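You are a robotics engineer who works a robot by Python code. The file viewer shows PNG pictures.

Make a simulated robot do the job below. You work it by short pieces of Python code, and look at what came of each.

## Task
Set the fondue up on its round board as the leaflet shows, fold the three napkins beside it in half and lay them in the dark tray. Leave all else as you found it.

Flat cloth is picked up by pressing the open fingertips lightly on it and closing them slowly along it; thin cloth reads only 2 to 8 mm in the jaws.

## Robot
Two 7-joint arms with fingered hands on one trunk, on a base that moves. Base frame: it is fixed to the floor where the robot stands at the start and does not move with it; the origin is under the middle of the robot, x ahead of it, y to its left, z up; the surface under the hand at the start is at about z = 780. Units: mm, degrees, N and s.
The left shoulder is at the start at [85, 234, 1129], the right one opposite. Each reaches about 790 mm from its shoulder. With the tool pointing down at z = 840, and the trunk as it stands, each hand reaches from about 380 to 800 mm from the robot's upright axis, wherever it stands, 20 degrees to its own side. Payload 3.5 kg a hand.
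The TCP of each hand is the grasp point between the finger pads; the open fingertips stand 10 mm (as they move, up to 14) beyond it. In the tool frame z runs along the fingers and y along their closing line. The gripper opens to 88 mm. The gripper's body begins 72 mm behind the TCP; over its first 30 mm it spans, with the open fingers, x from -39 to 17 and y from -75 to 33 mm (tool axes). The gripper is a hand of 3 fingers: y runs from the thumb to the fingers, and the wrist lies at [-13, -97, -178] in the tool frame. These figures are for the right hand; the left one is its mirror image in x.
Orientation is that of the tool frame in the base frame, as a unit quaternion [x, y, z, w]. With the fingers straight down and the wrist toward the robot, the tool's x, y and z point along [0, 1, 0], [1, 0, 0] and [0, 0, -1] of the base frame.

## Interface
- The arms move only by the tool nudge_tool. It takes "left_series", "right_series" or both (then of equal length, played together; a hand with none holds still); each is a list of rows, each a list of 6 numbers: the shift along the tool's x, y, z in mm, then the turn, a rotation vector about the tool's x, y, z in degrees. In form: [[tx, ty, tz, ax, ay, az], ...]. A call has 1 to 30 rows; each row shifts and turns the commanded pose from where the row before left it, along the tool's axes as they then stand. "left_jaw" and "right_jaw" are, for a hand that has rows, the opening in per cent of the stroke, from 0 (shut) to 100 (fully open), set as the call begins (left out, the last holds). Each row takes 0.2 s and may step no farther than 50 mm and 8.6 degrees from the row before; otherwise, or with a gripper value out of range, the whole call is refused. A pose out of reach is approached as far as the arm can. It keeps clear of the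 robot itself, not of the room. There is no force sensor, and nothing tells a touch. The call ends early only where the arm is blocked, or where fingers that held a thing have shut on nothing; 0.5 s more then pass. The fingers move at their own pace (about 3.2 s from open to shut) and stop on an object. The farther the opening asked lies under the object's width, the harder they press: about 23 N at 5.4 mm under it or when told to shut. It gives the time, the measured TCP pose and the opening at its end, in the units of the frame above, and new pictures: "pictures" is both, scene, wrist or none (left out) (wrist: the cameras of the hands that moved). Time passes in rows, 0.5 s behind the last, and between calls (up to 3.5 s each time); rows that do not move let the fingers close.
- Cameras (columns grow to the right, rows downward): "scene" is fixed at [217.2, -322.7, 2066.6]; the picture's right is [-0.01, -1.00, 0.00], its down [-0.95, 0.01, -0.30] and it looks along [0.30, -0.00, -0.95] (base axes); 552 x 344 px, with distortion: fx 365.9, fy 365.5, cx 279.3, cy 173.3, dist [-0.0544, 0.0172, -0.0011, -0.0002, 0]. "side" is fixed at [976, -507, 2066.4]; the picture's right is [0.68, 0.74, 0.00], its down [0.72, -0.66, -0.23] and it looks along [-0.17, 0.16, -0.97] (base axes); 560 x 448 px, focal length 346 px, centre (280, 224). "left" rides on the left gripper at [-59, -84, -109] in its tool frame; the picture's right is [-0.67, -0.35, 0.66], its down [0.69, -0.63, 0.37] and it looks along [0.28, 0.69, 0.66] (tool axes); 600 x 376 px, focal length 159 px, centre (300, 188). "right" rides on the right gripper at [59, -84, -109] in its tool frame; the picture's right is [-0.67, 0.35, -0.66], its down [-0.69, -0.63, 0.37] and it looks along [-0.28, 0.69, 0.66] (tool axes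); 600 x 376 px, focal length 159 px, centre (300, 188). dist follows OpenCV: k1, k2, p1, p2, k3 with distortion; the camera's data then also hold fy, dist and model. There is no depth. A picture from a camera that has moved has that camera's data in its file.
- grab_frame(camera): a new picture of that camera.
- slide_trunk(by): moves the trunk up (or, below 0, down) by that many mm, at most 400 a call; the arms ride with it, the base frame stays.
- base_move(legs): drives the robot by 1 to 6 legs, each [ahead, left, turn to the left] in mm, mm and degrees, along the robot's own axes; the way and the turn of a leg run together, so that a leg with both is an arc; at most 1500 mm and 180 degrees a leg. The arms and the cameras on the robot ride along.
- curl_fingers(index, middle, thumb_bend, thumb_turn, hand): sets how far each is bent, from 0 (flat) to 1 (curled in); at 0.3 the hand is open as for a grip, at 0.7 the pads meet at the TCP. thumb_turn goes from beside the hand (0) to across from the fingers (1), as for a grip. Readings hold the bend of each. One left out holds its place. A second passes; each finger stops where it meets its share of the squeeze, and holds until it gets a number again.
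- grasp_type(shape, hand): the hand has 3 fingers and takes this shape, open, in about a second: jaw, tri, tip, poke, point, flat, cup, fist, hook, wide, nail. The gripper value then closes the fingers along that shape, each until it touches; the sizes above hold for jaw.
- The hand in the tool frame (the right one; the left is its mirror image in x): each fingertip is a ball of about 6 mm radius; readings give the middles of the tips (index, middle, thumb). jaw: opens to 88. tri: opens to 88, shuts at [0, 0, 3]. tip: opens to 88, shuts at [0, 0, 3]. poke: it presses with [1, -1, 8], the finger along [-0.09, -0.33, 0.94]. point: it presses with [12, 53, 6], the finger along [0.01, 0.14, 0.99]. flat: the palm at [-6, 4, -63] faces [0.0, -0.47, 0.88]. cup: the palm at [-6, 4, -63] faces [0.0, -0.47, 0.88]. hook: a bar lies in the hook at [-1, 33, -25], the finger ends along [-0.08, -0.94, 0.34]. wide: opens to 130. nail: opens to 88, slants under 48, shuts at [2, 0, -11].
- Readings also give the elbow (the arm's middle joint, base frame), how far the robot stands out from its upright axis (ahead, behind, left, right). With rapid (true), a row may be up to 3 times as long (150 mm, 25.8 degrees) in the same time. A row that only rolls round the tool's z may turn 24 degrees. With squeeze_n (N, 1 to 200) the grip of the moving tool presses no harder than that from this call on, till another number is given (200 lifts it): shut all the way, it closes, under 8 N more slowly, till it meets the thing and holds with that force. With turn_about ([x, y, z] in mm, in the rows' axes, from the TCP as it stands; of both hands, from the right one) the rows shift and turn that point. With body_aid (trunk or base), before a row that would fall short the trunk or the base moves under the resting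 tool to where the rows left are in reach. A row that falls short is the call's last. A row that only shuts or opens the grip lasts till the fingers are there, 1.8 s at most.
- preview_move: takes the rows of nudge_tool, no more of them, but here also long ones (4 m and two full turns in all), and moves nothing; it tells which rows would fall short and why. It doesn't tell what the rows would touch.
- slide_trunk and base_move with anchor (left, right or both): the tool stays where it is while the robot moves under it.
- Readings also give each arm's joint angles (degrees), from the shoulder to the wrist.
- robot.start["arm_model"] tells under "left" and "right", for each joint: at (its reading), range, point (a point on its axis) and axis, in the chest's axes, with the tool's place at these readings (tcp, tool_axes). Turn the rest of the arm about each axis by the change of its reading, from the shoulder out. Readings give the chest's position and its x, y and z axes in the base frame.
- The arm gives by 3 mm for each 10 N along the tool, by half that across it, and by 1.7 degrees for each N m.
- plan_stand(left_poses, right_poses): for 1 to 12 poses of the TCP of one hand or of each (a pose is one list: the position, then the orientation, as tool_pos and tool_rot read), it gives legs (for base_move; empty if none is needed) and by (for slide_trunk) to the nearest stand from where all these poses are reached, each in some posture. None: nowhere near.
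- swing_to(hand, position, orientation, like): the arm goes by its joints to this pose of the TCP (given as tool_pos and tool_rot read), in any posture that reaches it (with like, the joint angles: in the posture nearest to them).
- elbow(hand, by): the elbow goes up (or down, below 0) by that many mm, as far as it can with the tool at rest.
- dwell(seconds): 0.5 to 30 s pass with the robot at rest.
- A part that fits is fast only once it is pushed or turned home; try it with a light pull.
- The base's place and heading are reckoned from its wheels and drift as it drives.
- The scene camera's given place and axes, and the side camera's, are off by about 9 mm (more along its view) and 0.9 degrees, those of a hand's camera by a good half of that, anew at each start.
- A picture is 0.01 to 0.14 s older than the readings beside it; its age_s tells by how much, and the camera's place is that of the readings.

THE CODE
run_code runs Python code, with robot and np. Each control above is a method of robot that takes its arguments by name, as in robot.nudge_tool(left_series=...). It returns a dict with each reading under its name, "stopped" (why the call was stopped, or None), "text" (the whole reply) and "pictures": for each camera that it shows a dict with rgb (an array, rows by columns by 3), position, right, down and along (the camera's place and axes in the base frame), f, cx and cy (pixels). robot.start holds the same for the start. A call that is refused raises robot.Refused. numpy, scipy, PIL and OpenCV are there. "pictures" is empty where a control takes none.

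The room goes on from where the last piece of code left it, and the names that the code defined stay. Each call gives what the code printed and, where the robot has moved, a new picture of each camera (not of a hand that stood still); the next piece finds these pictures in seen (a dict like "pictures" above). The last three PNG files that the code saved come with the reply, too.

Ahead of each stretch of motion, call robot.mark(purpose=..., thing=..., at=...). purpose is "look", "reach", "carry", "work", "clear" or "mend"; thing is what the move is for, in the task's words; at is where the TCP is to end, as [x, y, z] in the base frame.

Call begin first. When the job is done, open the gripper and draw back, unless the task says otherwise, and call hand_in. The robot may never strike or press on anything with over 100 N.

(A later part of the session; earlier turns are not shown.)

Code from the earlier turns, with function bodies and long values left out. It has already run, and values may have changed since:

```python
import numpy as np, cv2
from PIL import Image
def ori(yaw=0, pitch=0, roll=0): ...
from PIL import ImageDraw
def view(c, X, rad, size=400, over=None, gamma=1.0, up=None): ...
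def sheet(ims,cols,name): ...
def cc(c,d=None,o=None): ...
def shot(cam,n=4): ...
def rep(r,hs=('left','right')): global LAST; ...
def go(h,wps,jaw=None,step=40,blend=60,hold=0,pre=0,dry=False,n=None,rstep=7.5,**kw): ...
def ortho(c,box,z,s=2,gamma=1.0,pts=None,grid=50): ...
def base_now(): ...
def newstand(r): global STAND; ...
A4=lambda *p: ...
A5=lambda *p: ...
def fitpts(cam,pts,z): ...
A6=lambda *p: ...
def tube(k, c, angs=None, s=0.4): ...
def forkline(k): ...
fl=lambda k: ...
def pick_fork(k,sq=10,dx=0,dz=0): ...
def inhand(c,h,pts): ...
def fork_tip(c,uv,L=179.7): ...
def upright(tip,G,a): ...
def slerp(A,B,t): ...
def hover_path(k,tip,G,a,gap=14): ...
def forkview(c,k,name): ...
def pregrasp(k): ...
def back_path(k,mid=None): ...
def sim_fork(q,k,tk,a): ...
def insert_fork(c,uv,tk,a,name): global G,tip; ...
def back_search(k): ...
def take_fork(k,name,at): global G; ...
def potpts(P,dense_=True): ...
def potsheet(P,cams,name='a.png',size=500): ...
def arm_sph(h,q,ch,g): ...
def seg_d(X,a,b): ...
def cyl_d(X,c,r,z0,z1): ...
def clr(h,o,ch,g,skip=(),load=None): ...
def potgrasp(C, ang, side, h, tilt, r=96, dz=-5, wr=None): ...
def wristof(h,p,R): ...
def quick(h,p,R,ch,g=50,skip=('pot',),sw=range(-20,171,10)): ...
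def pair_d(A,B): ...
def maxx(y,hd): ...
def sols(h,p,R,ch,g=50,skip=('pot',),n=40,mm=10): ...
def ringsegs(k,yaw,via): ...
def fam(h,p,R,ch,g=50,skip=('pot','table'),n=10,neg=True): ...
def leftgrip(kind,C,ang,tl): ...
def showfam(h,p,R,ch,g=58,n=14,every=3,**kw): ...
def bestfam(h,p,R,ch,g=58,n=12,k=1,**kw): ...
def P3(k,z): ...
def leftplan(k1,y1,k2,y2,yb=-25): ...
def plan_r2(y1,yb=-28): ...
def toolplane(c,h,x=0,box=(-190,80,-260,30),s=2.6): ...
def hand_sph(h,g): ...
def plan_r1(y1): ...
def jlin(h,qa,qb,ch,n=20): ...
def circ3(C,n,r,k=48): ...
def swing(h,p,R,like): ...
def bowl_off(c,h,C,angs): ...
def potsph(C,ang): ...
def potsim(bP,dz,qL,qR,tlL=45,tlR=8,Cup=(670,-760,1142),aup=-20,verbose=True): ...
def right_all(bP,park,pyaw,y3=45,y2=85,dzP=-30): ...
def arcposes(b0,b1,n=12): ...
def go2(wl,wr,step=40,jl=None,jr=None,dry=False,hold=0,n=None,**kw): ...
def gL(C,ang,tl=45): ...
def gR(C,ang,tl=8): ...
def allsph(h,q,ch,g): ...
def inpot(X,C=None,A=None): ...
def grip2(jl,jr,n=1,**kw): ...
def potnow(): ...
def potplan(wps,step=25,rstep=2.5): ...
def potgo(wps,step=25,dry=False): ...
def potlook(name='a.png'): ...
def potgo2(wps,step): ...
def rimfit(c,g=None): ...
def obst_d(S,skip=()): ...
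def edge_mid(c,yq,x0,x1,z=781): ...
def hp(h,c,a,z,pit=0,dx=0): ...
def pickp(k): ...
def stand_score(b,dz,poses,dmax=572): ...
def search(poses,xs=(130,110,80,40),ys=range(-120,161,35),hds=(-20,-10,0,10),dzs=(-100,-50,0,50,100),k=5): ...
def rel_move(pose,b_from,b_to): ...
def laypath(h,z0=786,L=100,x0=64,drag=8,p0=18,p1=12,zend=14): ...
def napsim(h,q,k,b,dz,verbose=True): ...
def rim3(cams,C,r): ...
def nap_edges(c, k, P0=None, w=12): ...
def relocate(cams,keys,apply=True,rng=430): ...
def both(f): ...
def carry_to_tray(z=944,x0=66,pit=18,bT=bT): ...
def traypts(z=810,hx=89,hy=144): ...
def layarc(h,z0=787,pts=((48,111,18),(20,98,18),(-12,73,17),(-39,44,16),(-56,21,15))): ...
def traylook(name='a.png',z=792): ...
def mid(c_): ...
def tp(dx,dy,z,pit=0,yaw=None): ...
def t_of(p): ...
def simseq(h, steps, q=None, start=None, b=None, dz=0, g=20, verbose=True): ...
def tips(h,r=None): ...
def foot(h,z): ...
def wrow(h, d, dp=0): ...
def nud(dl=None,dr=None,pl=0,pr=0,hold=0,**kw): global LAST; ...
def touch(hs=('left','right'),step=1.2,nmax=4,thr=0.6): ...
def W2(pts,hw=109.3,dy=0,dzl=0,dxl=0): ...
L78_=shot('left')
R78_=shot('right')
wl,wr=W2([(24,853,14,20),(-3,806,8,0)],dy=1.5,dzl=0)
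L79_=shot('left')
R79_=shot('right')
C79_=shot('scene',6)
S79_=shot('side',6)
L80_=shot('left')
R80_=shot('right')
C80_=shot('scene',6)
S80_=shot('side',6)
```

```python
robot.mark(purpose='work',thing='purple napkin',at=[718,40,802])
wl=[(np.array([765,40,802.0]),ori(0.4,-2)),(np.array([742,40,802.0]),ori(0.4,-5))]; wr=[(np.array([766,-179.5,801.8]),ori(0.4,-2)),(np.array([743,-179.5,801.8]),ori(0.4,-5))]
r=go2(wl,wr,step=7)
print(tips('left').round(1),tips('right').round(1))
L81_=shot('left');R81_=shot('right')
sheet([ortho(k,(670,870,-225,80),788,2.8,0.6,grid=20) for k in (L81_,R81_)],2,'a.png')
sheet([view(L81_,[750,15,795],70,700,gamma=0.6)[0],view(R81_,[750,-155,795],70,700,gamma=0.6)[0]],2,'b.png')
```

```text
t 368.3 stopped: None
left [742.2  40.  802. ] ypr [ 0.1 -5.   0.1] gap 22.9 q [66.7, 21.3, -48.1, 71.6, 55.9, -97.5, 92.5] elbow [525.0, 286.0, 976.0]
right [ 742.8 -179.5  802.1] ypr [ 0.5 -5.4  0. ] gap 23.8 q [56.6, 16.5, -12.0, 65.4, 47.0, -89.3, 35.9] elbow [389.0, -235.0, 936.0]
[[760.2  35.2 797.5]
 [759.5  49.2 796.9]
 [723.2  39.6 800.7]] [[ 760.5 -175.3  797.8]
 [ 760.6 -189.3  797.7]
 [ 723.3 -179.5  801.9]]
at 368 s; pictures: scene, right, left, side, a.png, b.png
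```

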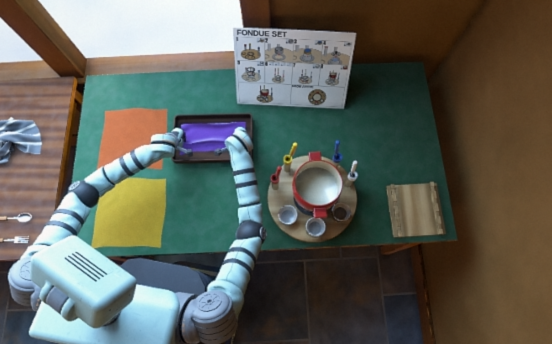

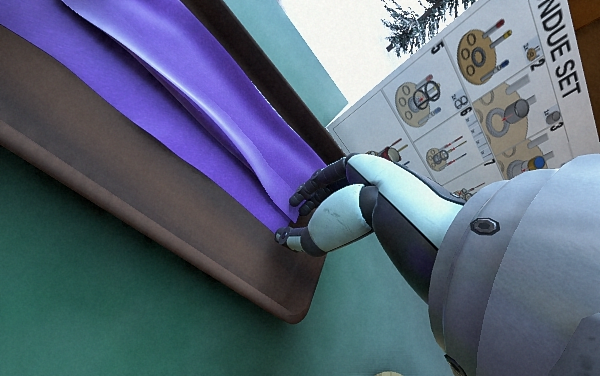

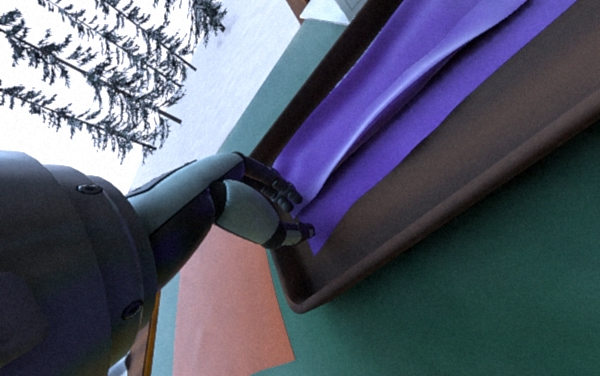

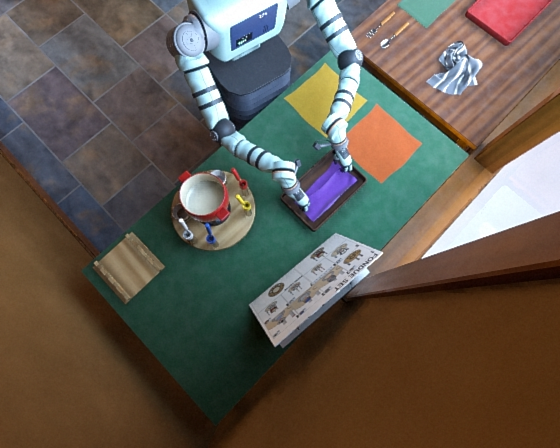

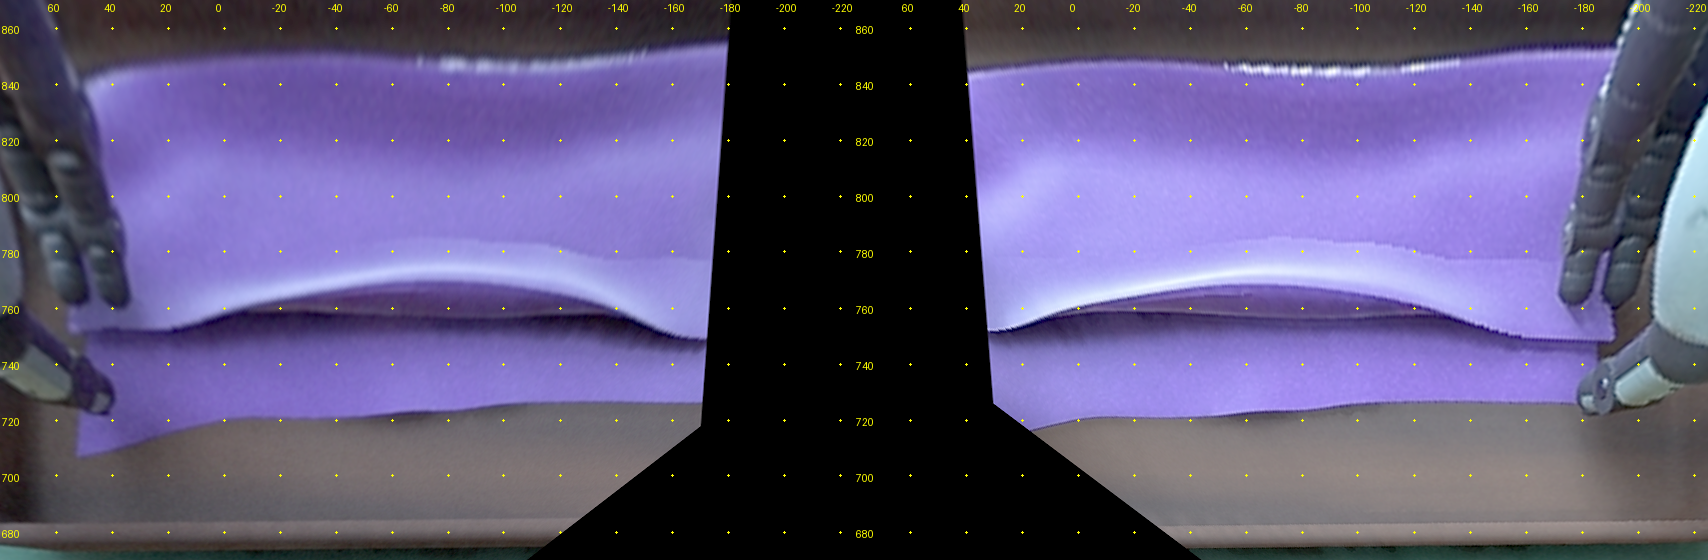

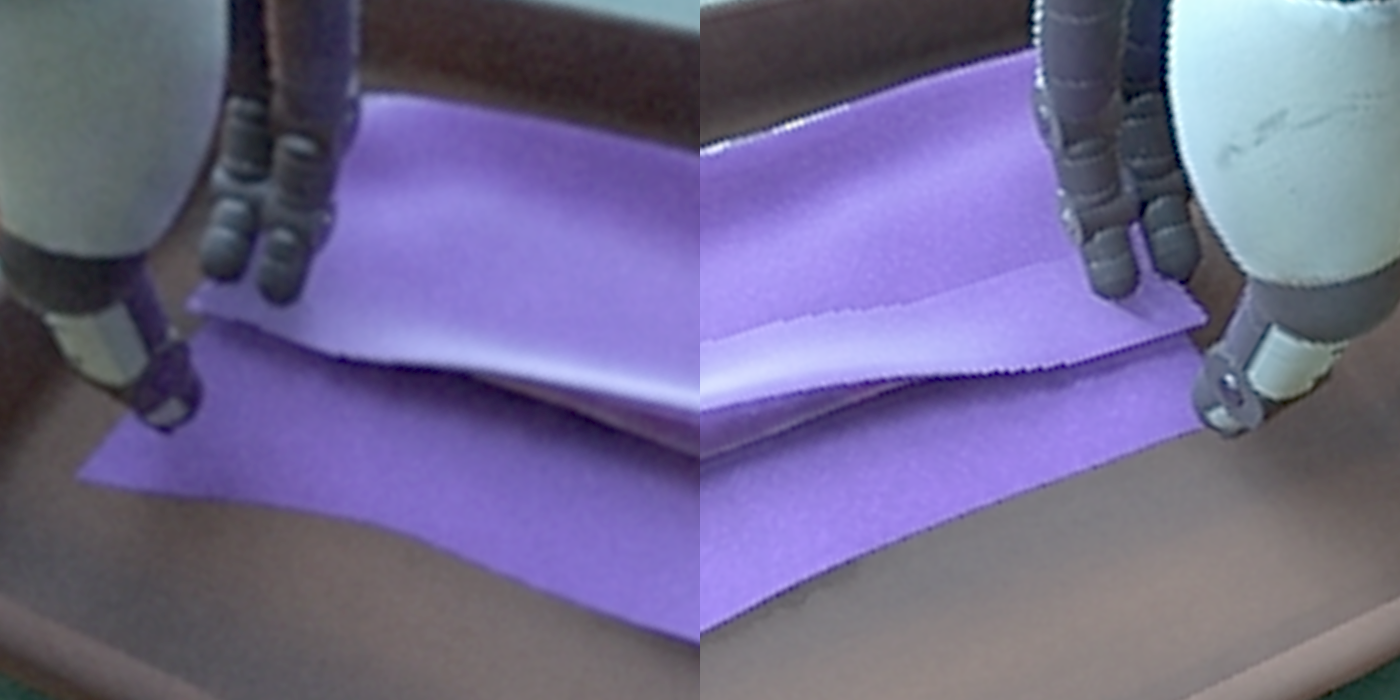

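```python
robot.mark(purpose='mend',thing='purple napkin',at=[782,40,798])
wl=[(np.array([745,40,815.]),ori(0.4,-4),6),(np.array([778,40,814.]),ori(0.4,-1))]; wr=[(np.array([746,-178.5,815.]),ori(0.4,-4),6),(np.array([781,-178.5,814.]),ori(0.4,-1))]
r=go2(wl,wr,step=14,jl=13,jr=13)
print(tips('left').round(1),tips('right').round(1))
L82_=shot('left');R82_=shot('right')
sheet([ortho(L82_,(700,820,-50,70),792,6,0.8,grid=10,pts=tips('left')),ortho(R82_,(700,820,-210,-90),792,6,0.8,grid=10,pts=tips('right'))],2,'a.png')
sheet([view(L82_,[765,25,795],55,700,gamma=0.8)[0],view(R82_,[765,-165,795],55,700,gamma=0.8)[0]],2,'b.png')
```

```text
t 369.6 stopped: None
left [778.1  39.5 815.2] ypr [ 0.5 -1.1  0.1] gap 14.8 q [70.2, 20.3, -48.3, 64.5, 51.7, -91.0, 88.4] elbow [531.0, 274.0, 991.0]
right [ 781.9 -178.4  814.5] ypr [-0.  -0.9 -0.3] gap 13.3 q [62.6, 16.0, -13.1, 55.4, 43.3, -78.8, 31.8] elbow [410.0, -227.0, 961.0]
[[790.3  34.7 812.3]
 [790.3  48.3 812.2]
 [764.6  38.9 814.1]] [[ 793.4 -173.1  810.4]
 [ 793.9 -186.9  811.9]
 [ 768.8 -178.7  812.5]]
at 370 s; pictures: scene, right, left, side, a.png, b.png
```

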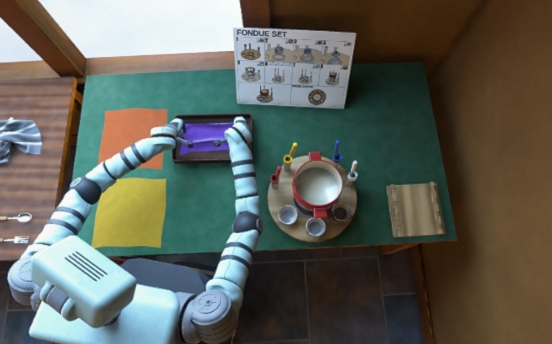

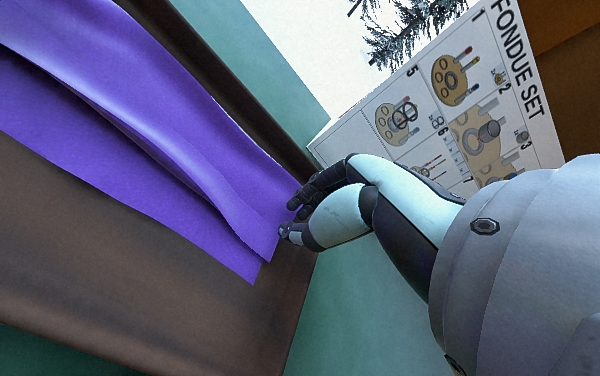

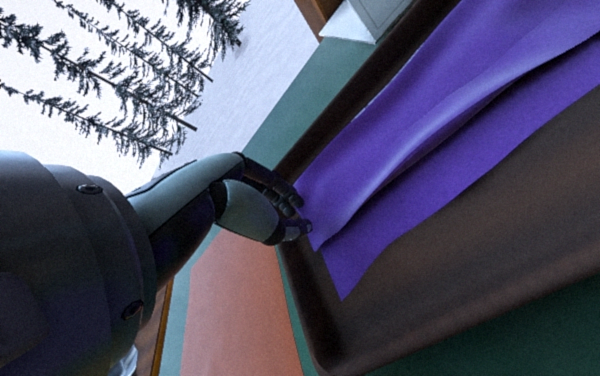

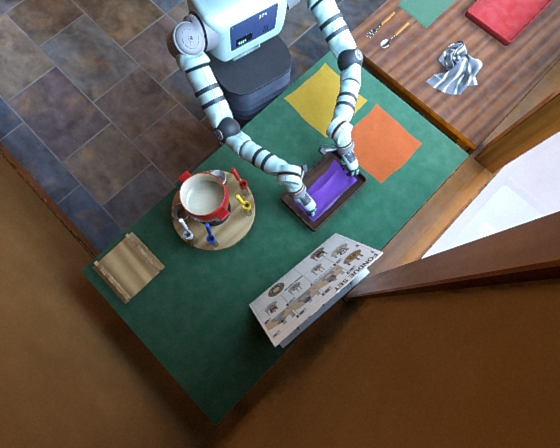

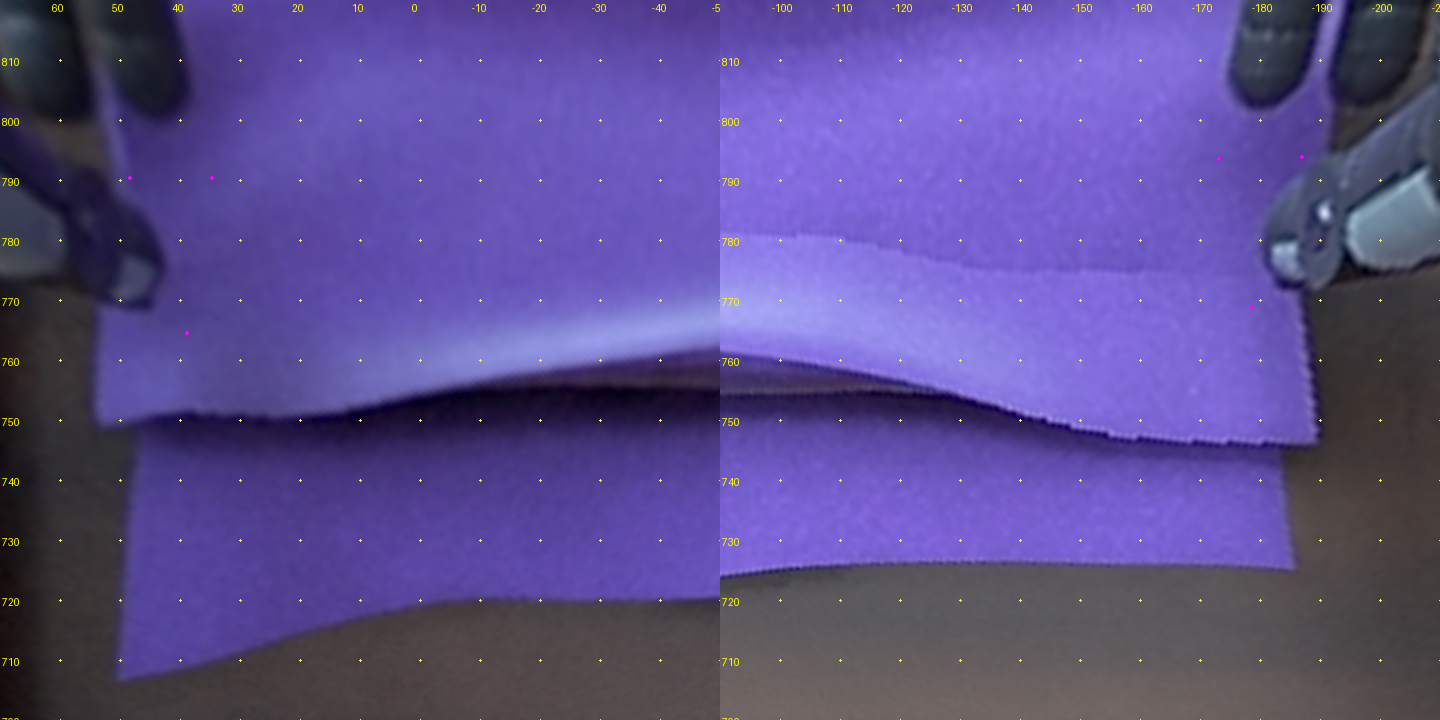

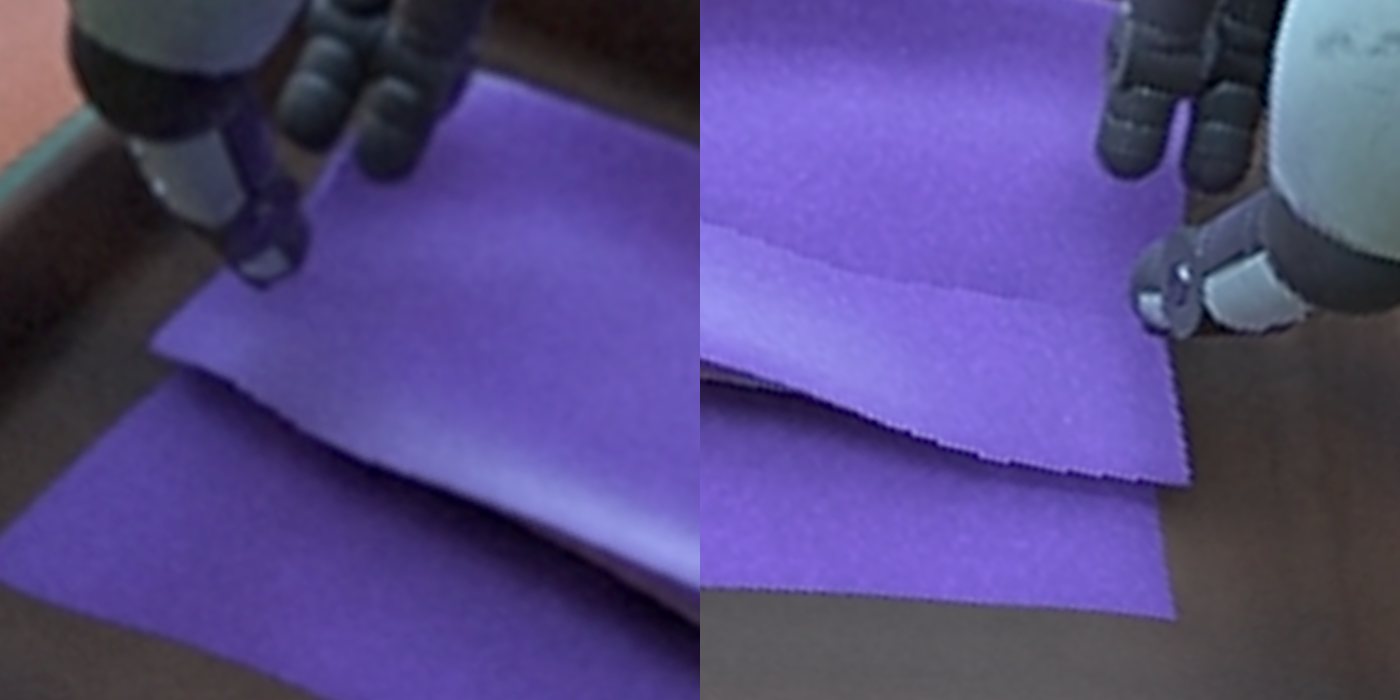

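```python
L82_=shot('left',14); R82b=shot('right',8)
def enh(im,s1=1.5,s2=14,g=14):
    a=np.asarray(im).astype(float).mean(2); b=cv2.GaussianBlur(a,(0,0),s1)-cv2.GaussianBlur(a,(0,0),s2); return Image.fromarray(np.clip(128+g*b,0,255).astype(np.uint8)).convert('RGB')
ims=[enh(ortho(k,(720,820,-70,70),792,6,0.8,grid=0),3) for k in (L82_,R82b,L80_,R80_)]
for im in ims:
    dr=ImageDraw.Draw(im)
    for x in range(730,820,10): dr.text((2,(820-x)*6-4),str(x),fill=(255,0,0))
    for y in range(-60,70,20): dr.text(((70-y)*6-6,2),str(y),fill=(255,0,0))
sheet(ims,2,'a.png')
```

```text
at 370 s; pictures: a.png
```

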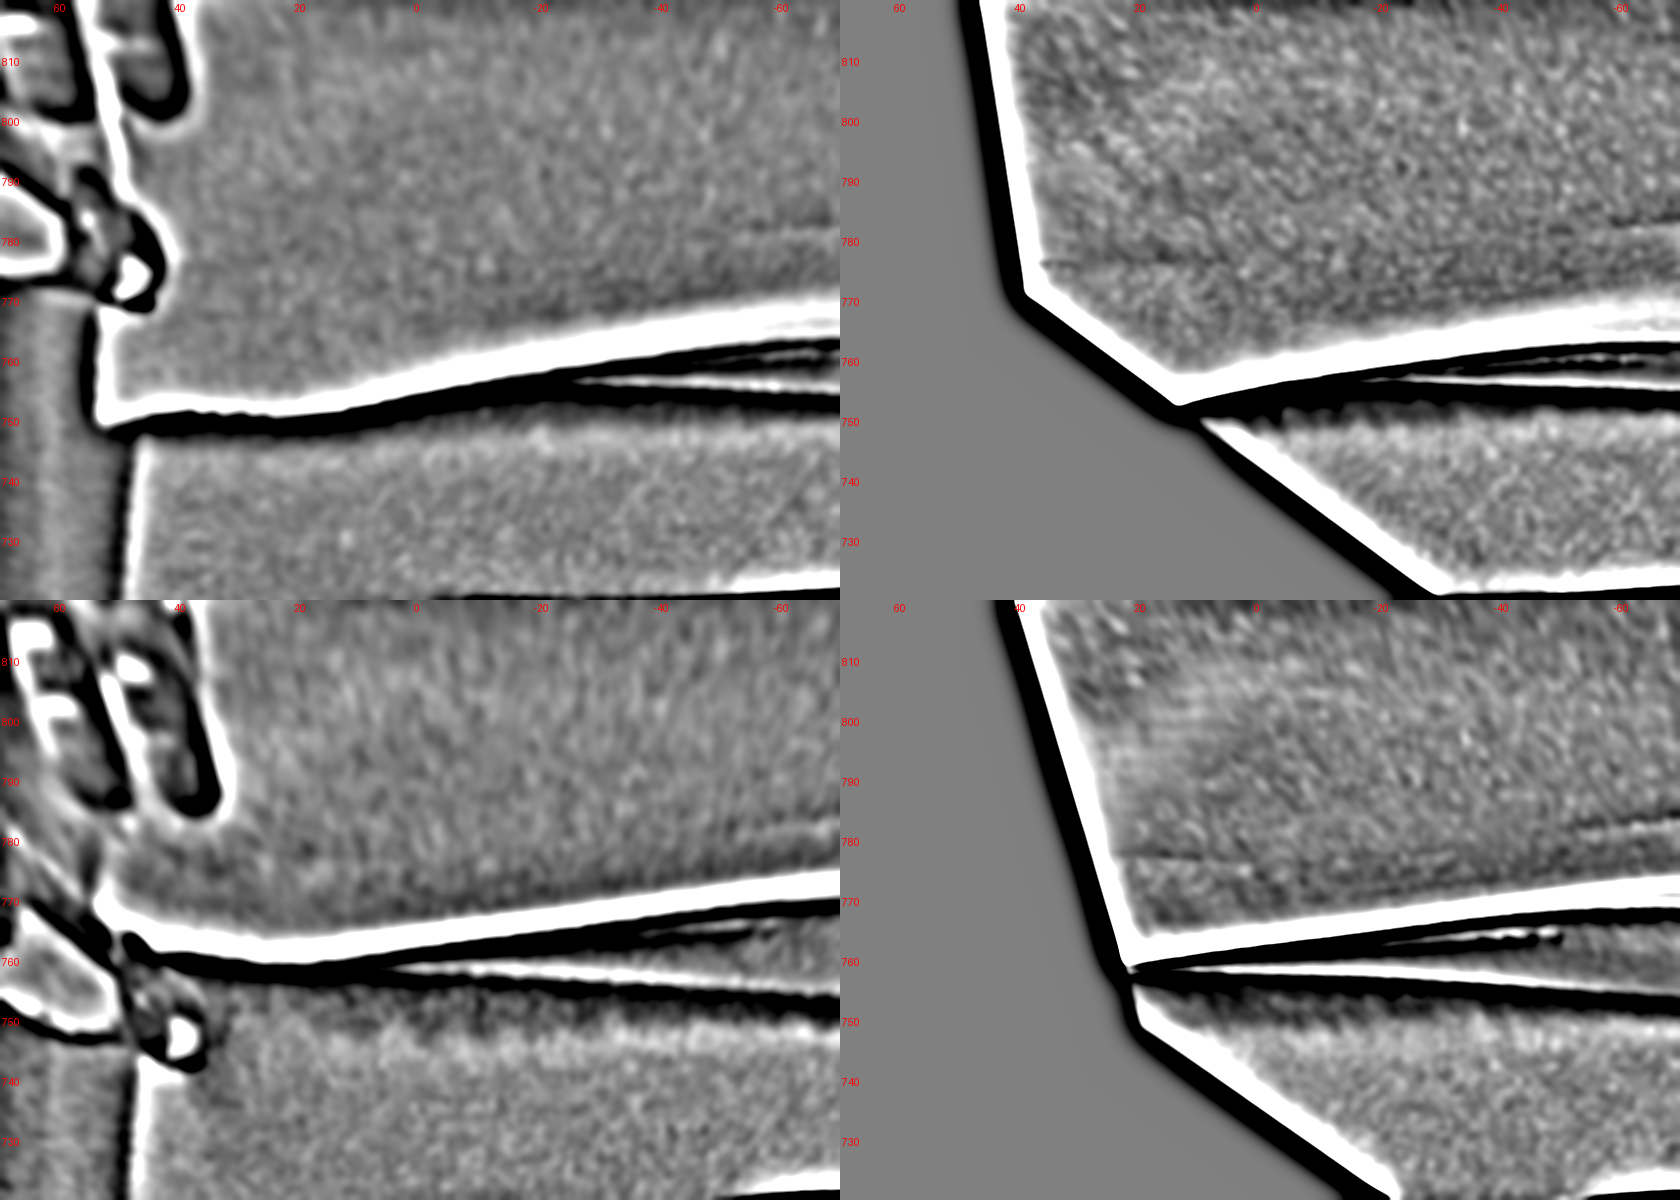

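```python
wl=[(np.array([783.5,40.5,806.]),ori(0.4,-1),3),(np.array([783.5,40.5,796.0]),ori(0.4,-1))]; wr=[(np.array([782.5,-176.5,806.]),ori(0.4,-1),3),(np.array([782.5,-176.5,796.0]),ori(0.4,-1))]
r=go2(wl,wr,step=6); print(tips('left').round(1),tips('right').round(1))
LAST=robot.nudge_tool(left_series=[wrow('left',[-2.8,0,0])]*4,right_series=[wrow('right',[-2.8,0,0])]*4,left_jaw=36/88*100,right_jaw=36/88*100); rep(LAST); print(tips('left').round(1),tips('right').round(1))
L83_=shot('left',8);R83_=shot('right',6)
sheet([ortho(k,(670,870,-225,80),790,2.8,0.7,grid=20) for k in (L83_,R83_)],2,'a.png')
sheet([view(L83_,[760,20,795],65,700,gamma=0.8)[0],view(R83_,[760,-160,795],65,700,gamma=0.8)[0]],2,'b.png')
```

```text
t 371.1 stopped: None
left [783.   40.9 797.2] ypr [ 0.5 -0.9  0.1] gap 14.5 q [69.8, 19.2, -49.3, 60.5, 49.4, -86.2, 86.3] elbow [529.0, 269.0, 988.0]
right [ 781.6 -176.2  796.7] ypr [ 0.5 -0.9 -0.2] gap 13.3 q [62.2, 15.5, -14.0, 52.6, 42.3, -74.7, 29.7] elbow [409.0, -224.0, 959.0]
[[796.4  35.7 794.4]
 [795.1  49.7 794.2]
 [769.5  41.  795.9]] [[ 794.4 -171.1  792.3]
 [ 793.7 -184.6  794.1]
 [ 768.5 -176.6  794.7]]
t 372.4 stopped: None
left [772.6  40.8 796.8] ypr [ 0.6 -0.7  0.1] gap 34.2 q [68.3, 19.9, -49.2, 64.6, 49.2, -88.9, 88.8] elbow [527.0, 276.0, 981.0]
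right [ 770.6 -176.7  796.4] ypr [ 0.5 -0.9 -0.2] gap 32.5 q [59.4, 15.9, -13.7, 58.0, 42.5, -77.7, 31.6] elbow [399.0, -229.0, 947.0]
[[794.9  35.9 793.7]
 [798.7  49.7 794.6]
 [756.   39.5 796.5]] [[ 792.6 -171.1  793. ]
 [ 791.1 -186.3  793.3]
 [ 752.7 -177.5  795.7]]
at 373 s; pictures: scene, right, left, side, a.png, b.png
```

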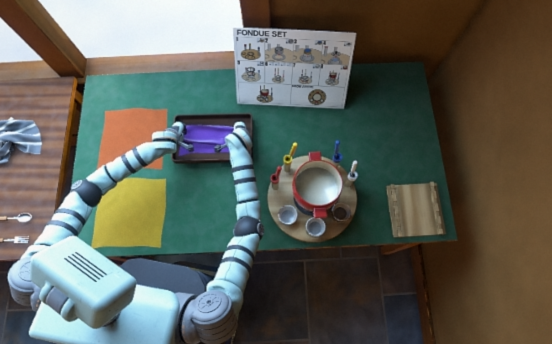

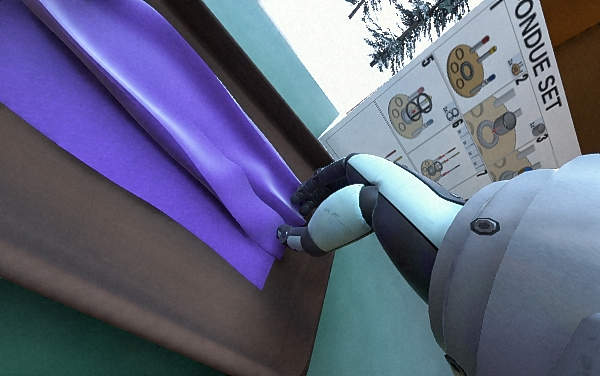

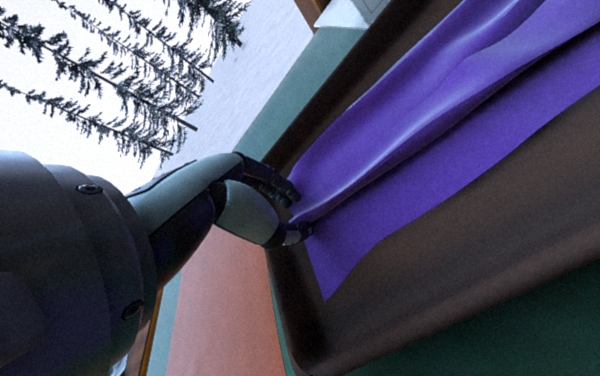

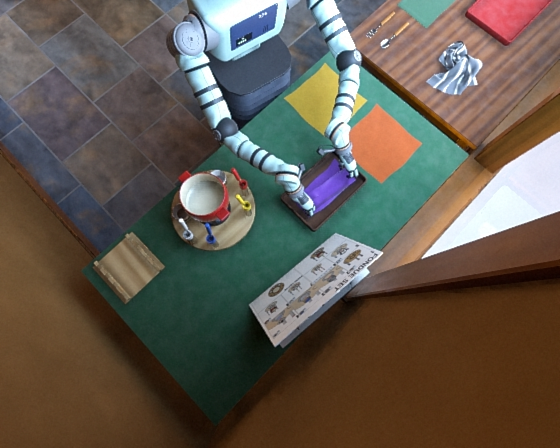

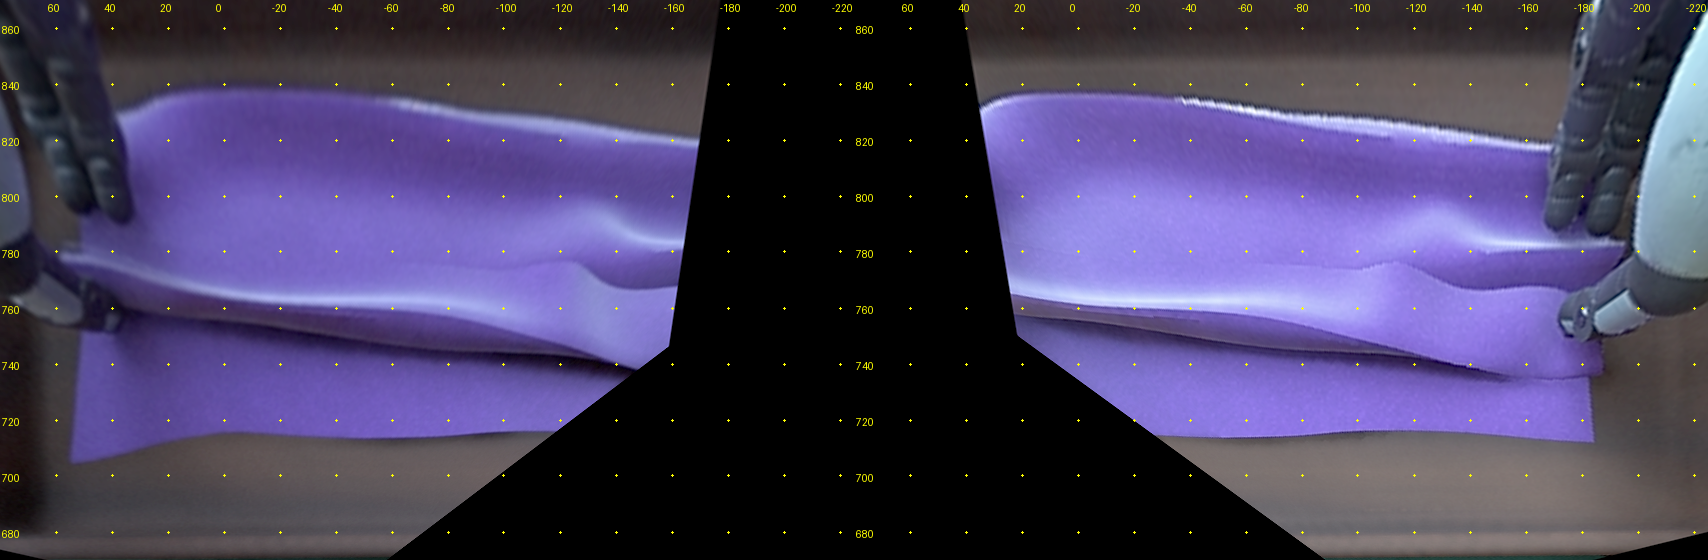

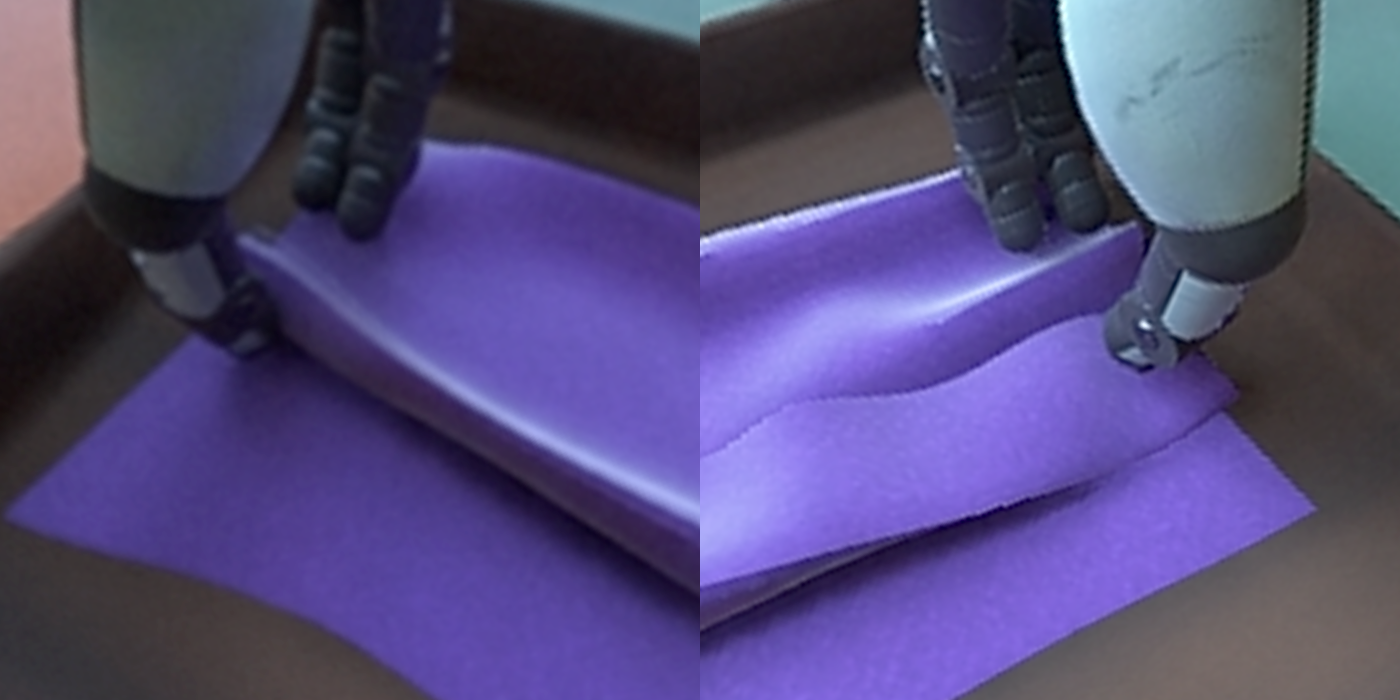

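```python
c=shot('scene',6); s=shot('side',6)
sheet([view(L83_,[765,35,797],35,800,gamma=0.7)[0],view(R83_,[765,-168,797],35,800,gamma=0.7)[0]],2,'b.png')
sheet([ortho(k,(660,885,-235,90),792,2.6,0.7,grid=25,pts=np.vstack(traypts(792))) for k in (c,s)],2,'a.png')
print(LAST['left_bend'],LAST['right_bend'],LAST['left_fingertips'],LAST['right_fingertips'])
```

```text
[0.56, 0.52, 0.59, 1.0] [0.55, 0.56, 0.57, 1.0] [[-5.2, 22.3, 2.8], [8.6, 26.3, 1.9], [-1.2, -16.6, 0.5]] [[5.4, 22.1, 3.0], [-9.8, 20.5, 2.8], [-0.6, -17.8, 1.0]]
at 373 s; pictures: b.png, a.png
```

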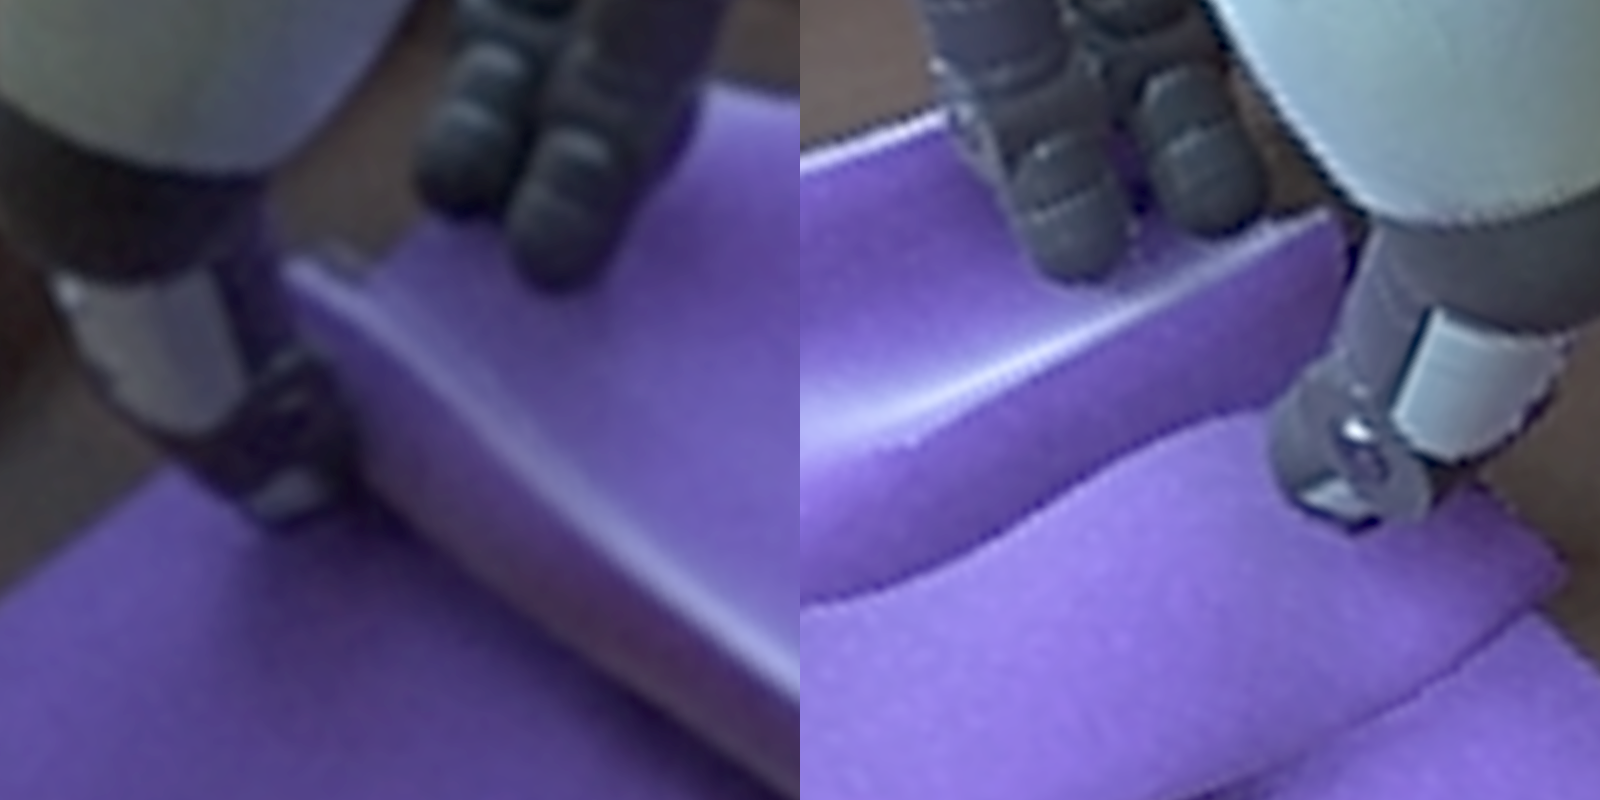

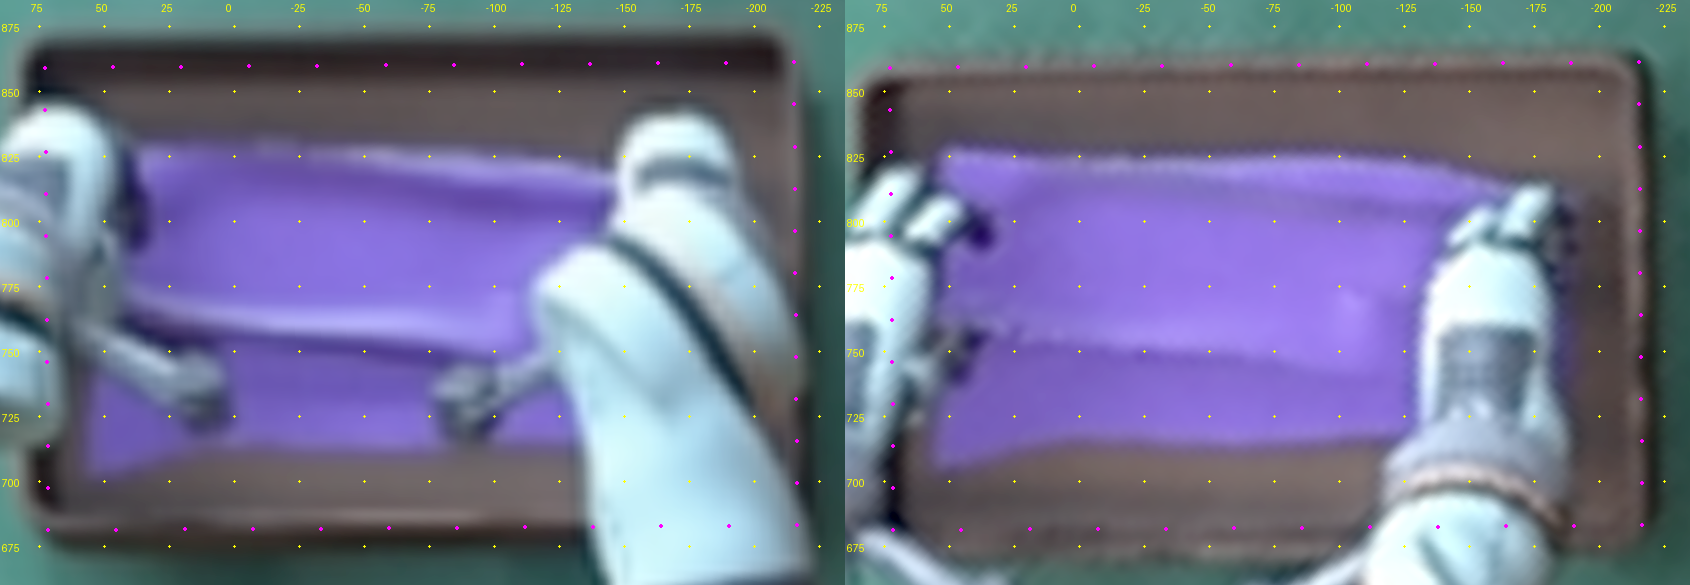

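```python
robot.mark(purpose='mend',thing='purple napkin',at=[760,38,840])
LAST=robot.nudge_tool(left_series=[wrow('left',[-1.5,0,4.5],1.5)],right_series=[wrow('right',[0,0,16],1.5)]); rep(LAST)
LAST=robot.nudge_tool(left_series=[[0]*6]*6,left_jaw=0,squeeze_n=7); rep(LAST,('left',)); print(LAST['left_fingertips'])
r=go('left',[(np.array([765,35,842.]),ori(0.4,3))],step=14,hold=1)
L84_=shot('left');R84_=shot('right')
sheet([view(L84_,[765,-40,810],130,800,gamma=0.7)[0],view(R84_,[755,-140,797],80,800,gamma=0.7)[0]],2,'b.png')
sheet([ortho(k,(670,870,-225,80),790,2.8,0.7,grid=20) for k in (L84_,R84_)],2,'a.png')
```

```text
t 373.5 stopped: None
left [770.5  40.8 800.4] ypr [0.6 0.6 0.1] gap 29.6 q [67.6, 20.5, -49.3, 67.1, 48.1, -90.0, 90.4] elbow [526.0, 280.0, 979.0]
right [ 770.6 -177.1  812.1] ypr [0.5 0.4 0.1] gap 31.9 q [58.8, 16.4, -12.8, 61.6, 43.2, -79.9, 32.7] elbow [397.0, -233.0, 945.0]
t 374.8 stopped: stopped in row 5 (left hand): the held thing left the tool; the commanded pose is now the measured one
left [770.8  40.6 800.4] ypr [0.6 0.6 0.1] gap 8.7 q [67.6, 20.5, -49.3, 67.0, 48.2, -89.9, 90.4] elbow [526.0, 280.0, 979.0]
[[-5.5, 9.0, 3.9], [8.6, 13.6, 2.7], [-0.1, -10.1, 3.5]]
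t 376.3 stopped: None
left [764.8  35.3 842.4] ypr [0.5 2.8 0. ] gap 0.0 q [68.5, 21.6, -46.7, 73.8, 50.0, -98.0, 93.7] elbow [530.0, 284.0, 986.0]
at 376 s; pictures: scene, right, left, side, b.png, a.png
```

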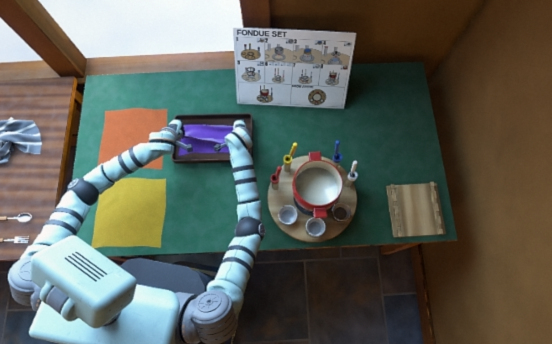

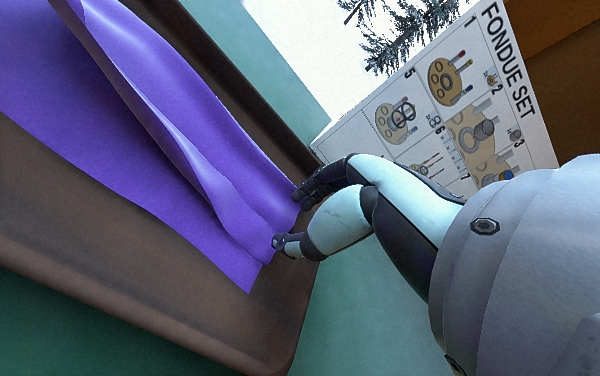

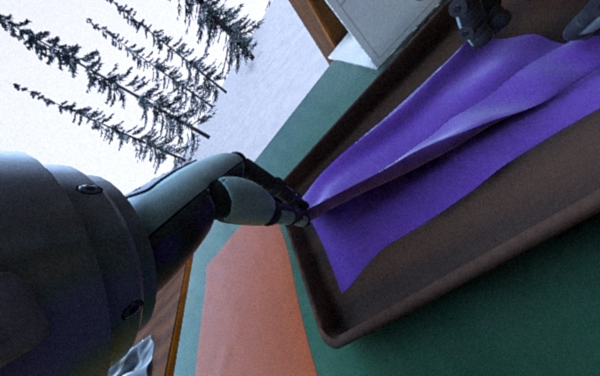

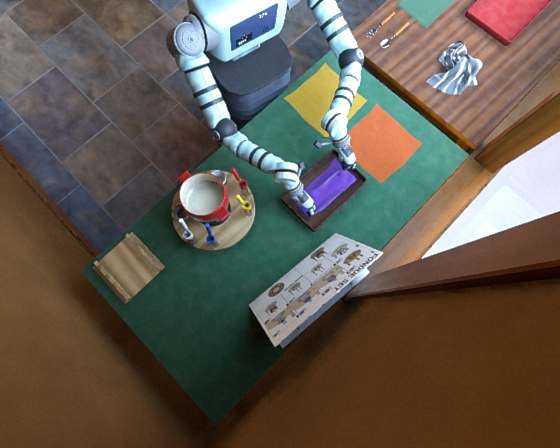

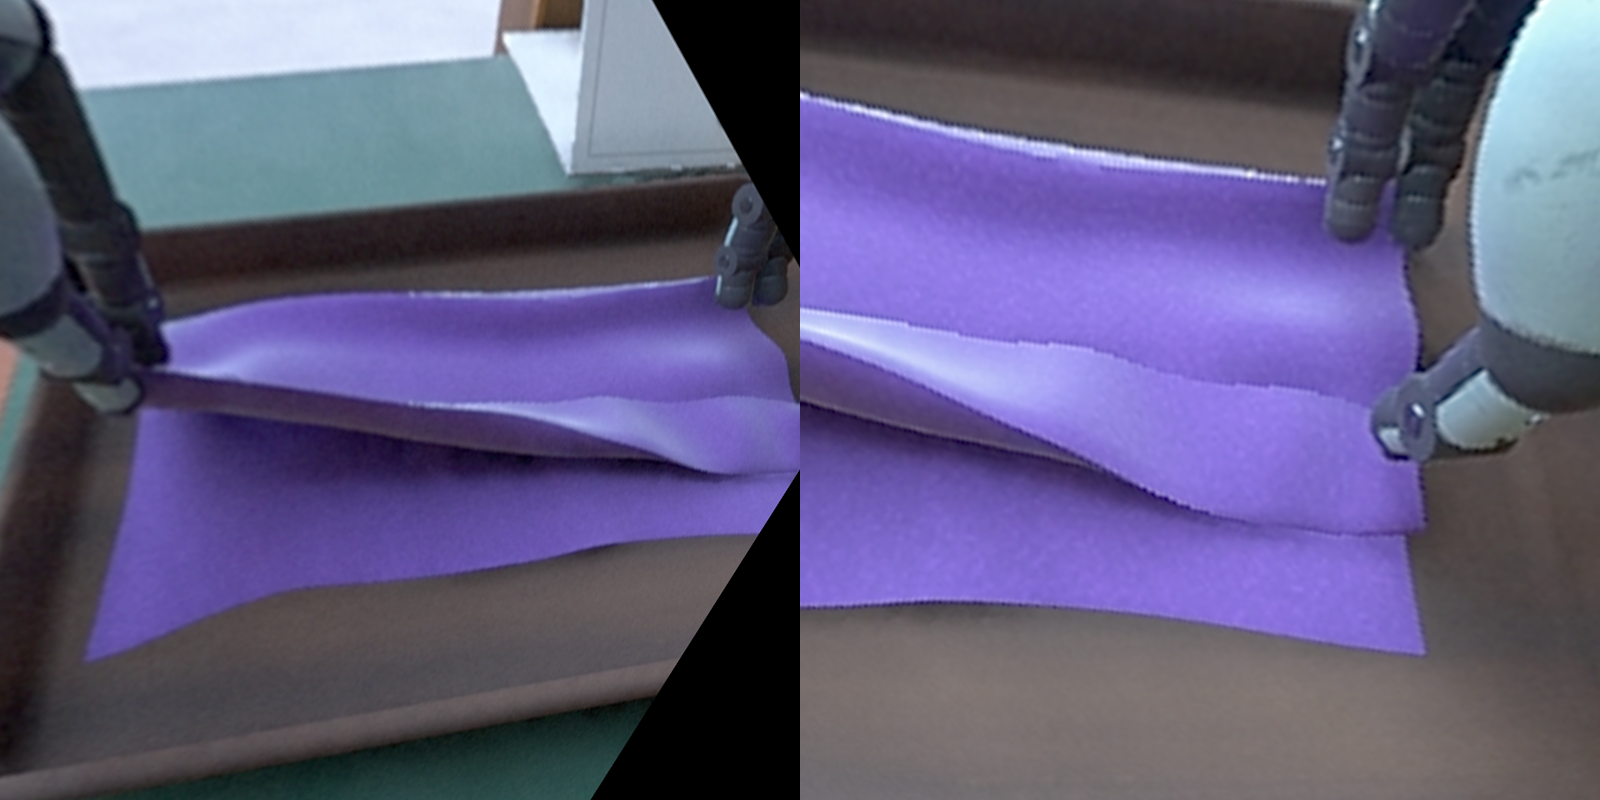

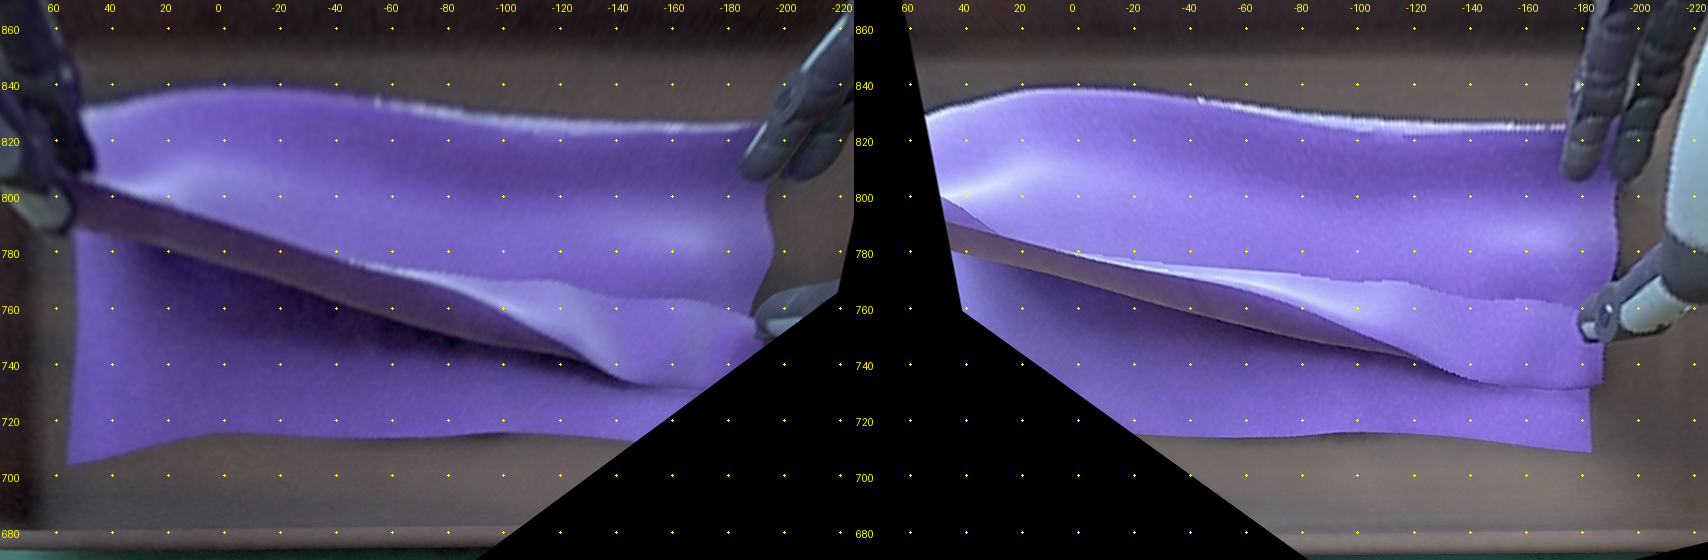

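```python
L84_=shot('left',14);R84_=shot('right',10)
def lab(im,box,s,st=10):
    dr=ImageDraw.Draw(im)
    for x in range(int(np.ceil(box[0]/st)*st),box[1],st): dr.text((2,(box[1]-x)*s-4),str(x),fill=(255,0,0))
    for y in range(int(np.ceil(box[2]/st)*st),box[3],st): dr.text(((box[3]-y)*s-8,2),str(y),fill=(255,0,0))
    return im
bx=(720,790,-205,-40)
sheet([lab(enh(ortho(k,bx,790,8,0.8,grid=0),3,25,9),bx,8) for k in (L84_,R84_)],1,'a.png')
print(cc(L84_)['position'],cc(R84_)['position'])
```

```text
[672.42314783 -27.02294589 945.401472  ] [ 689.51593923 -121.46701232  922.56495459]
at 376 s; pictures: a.png
```

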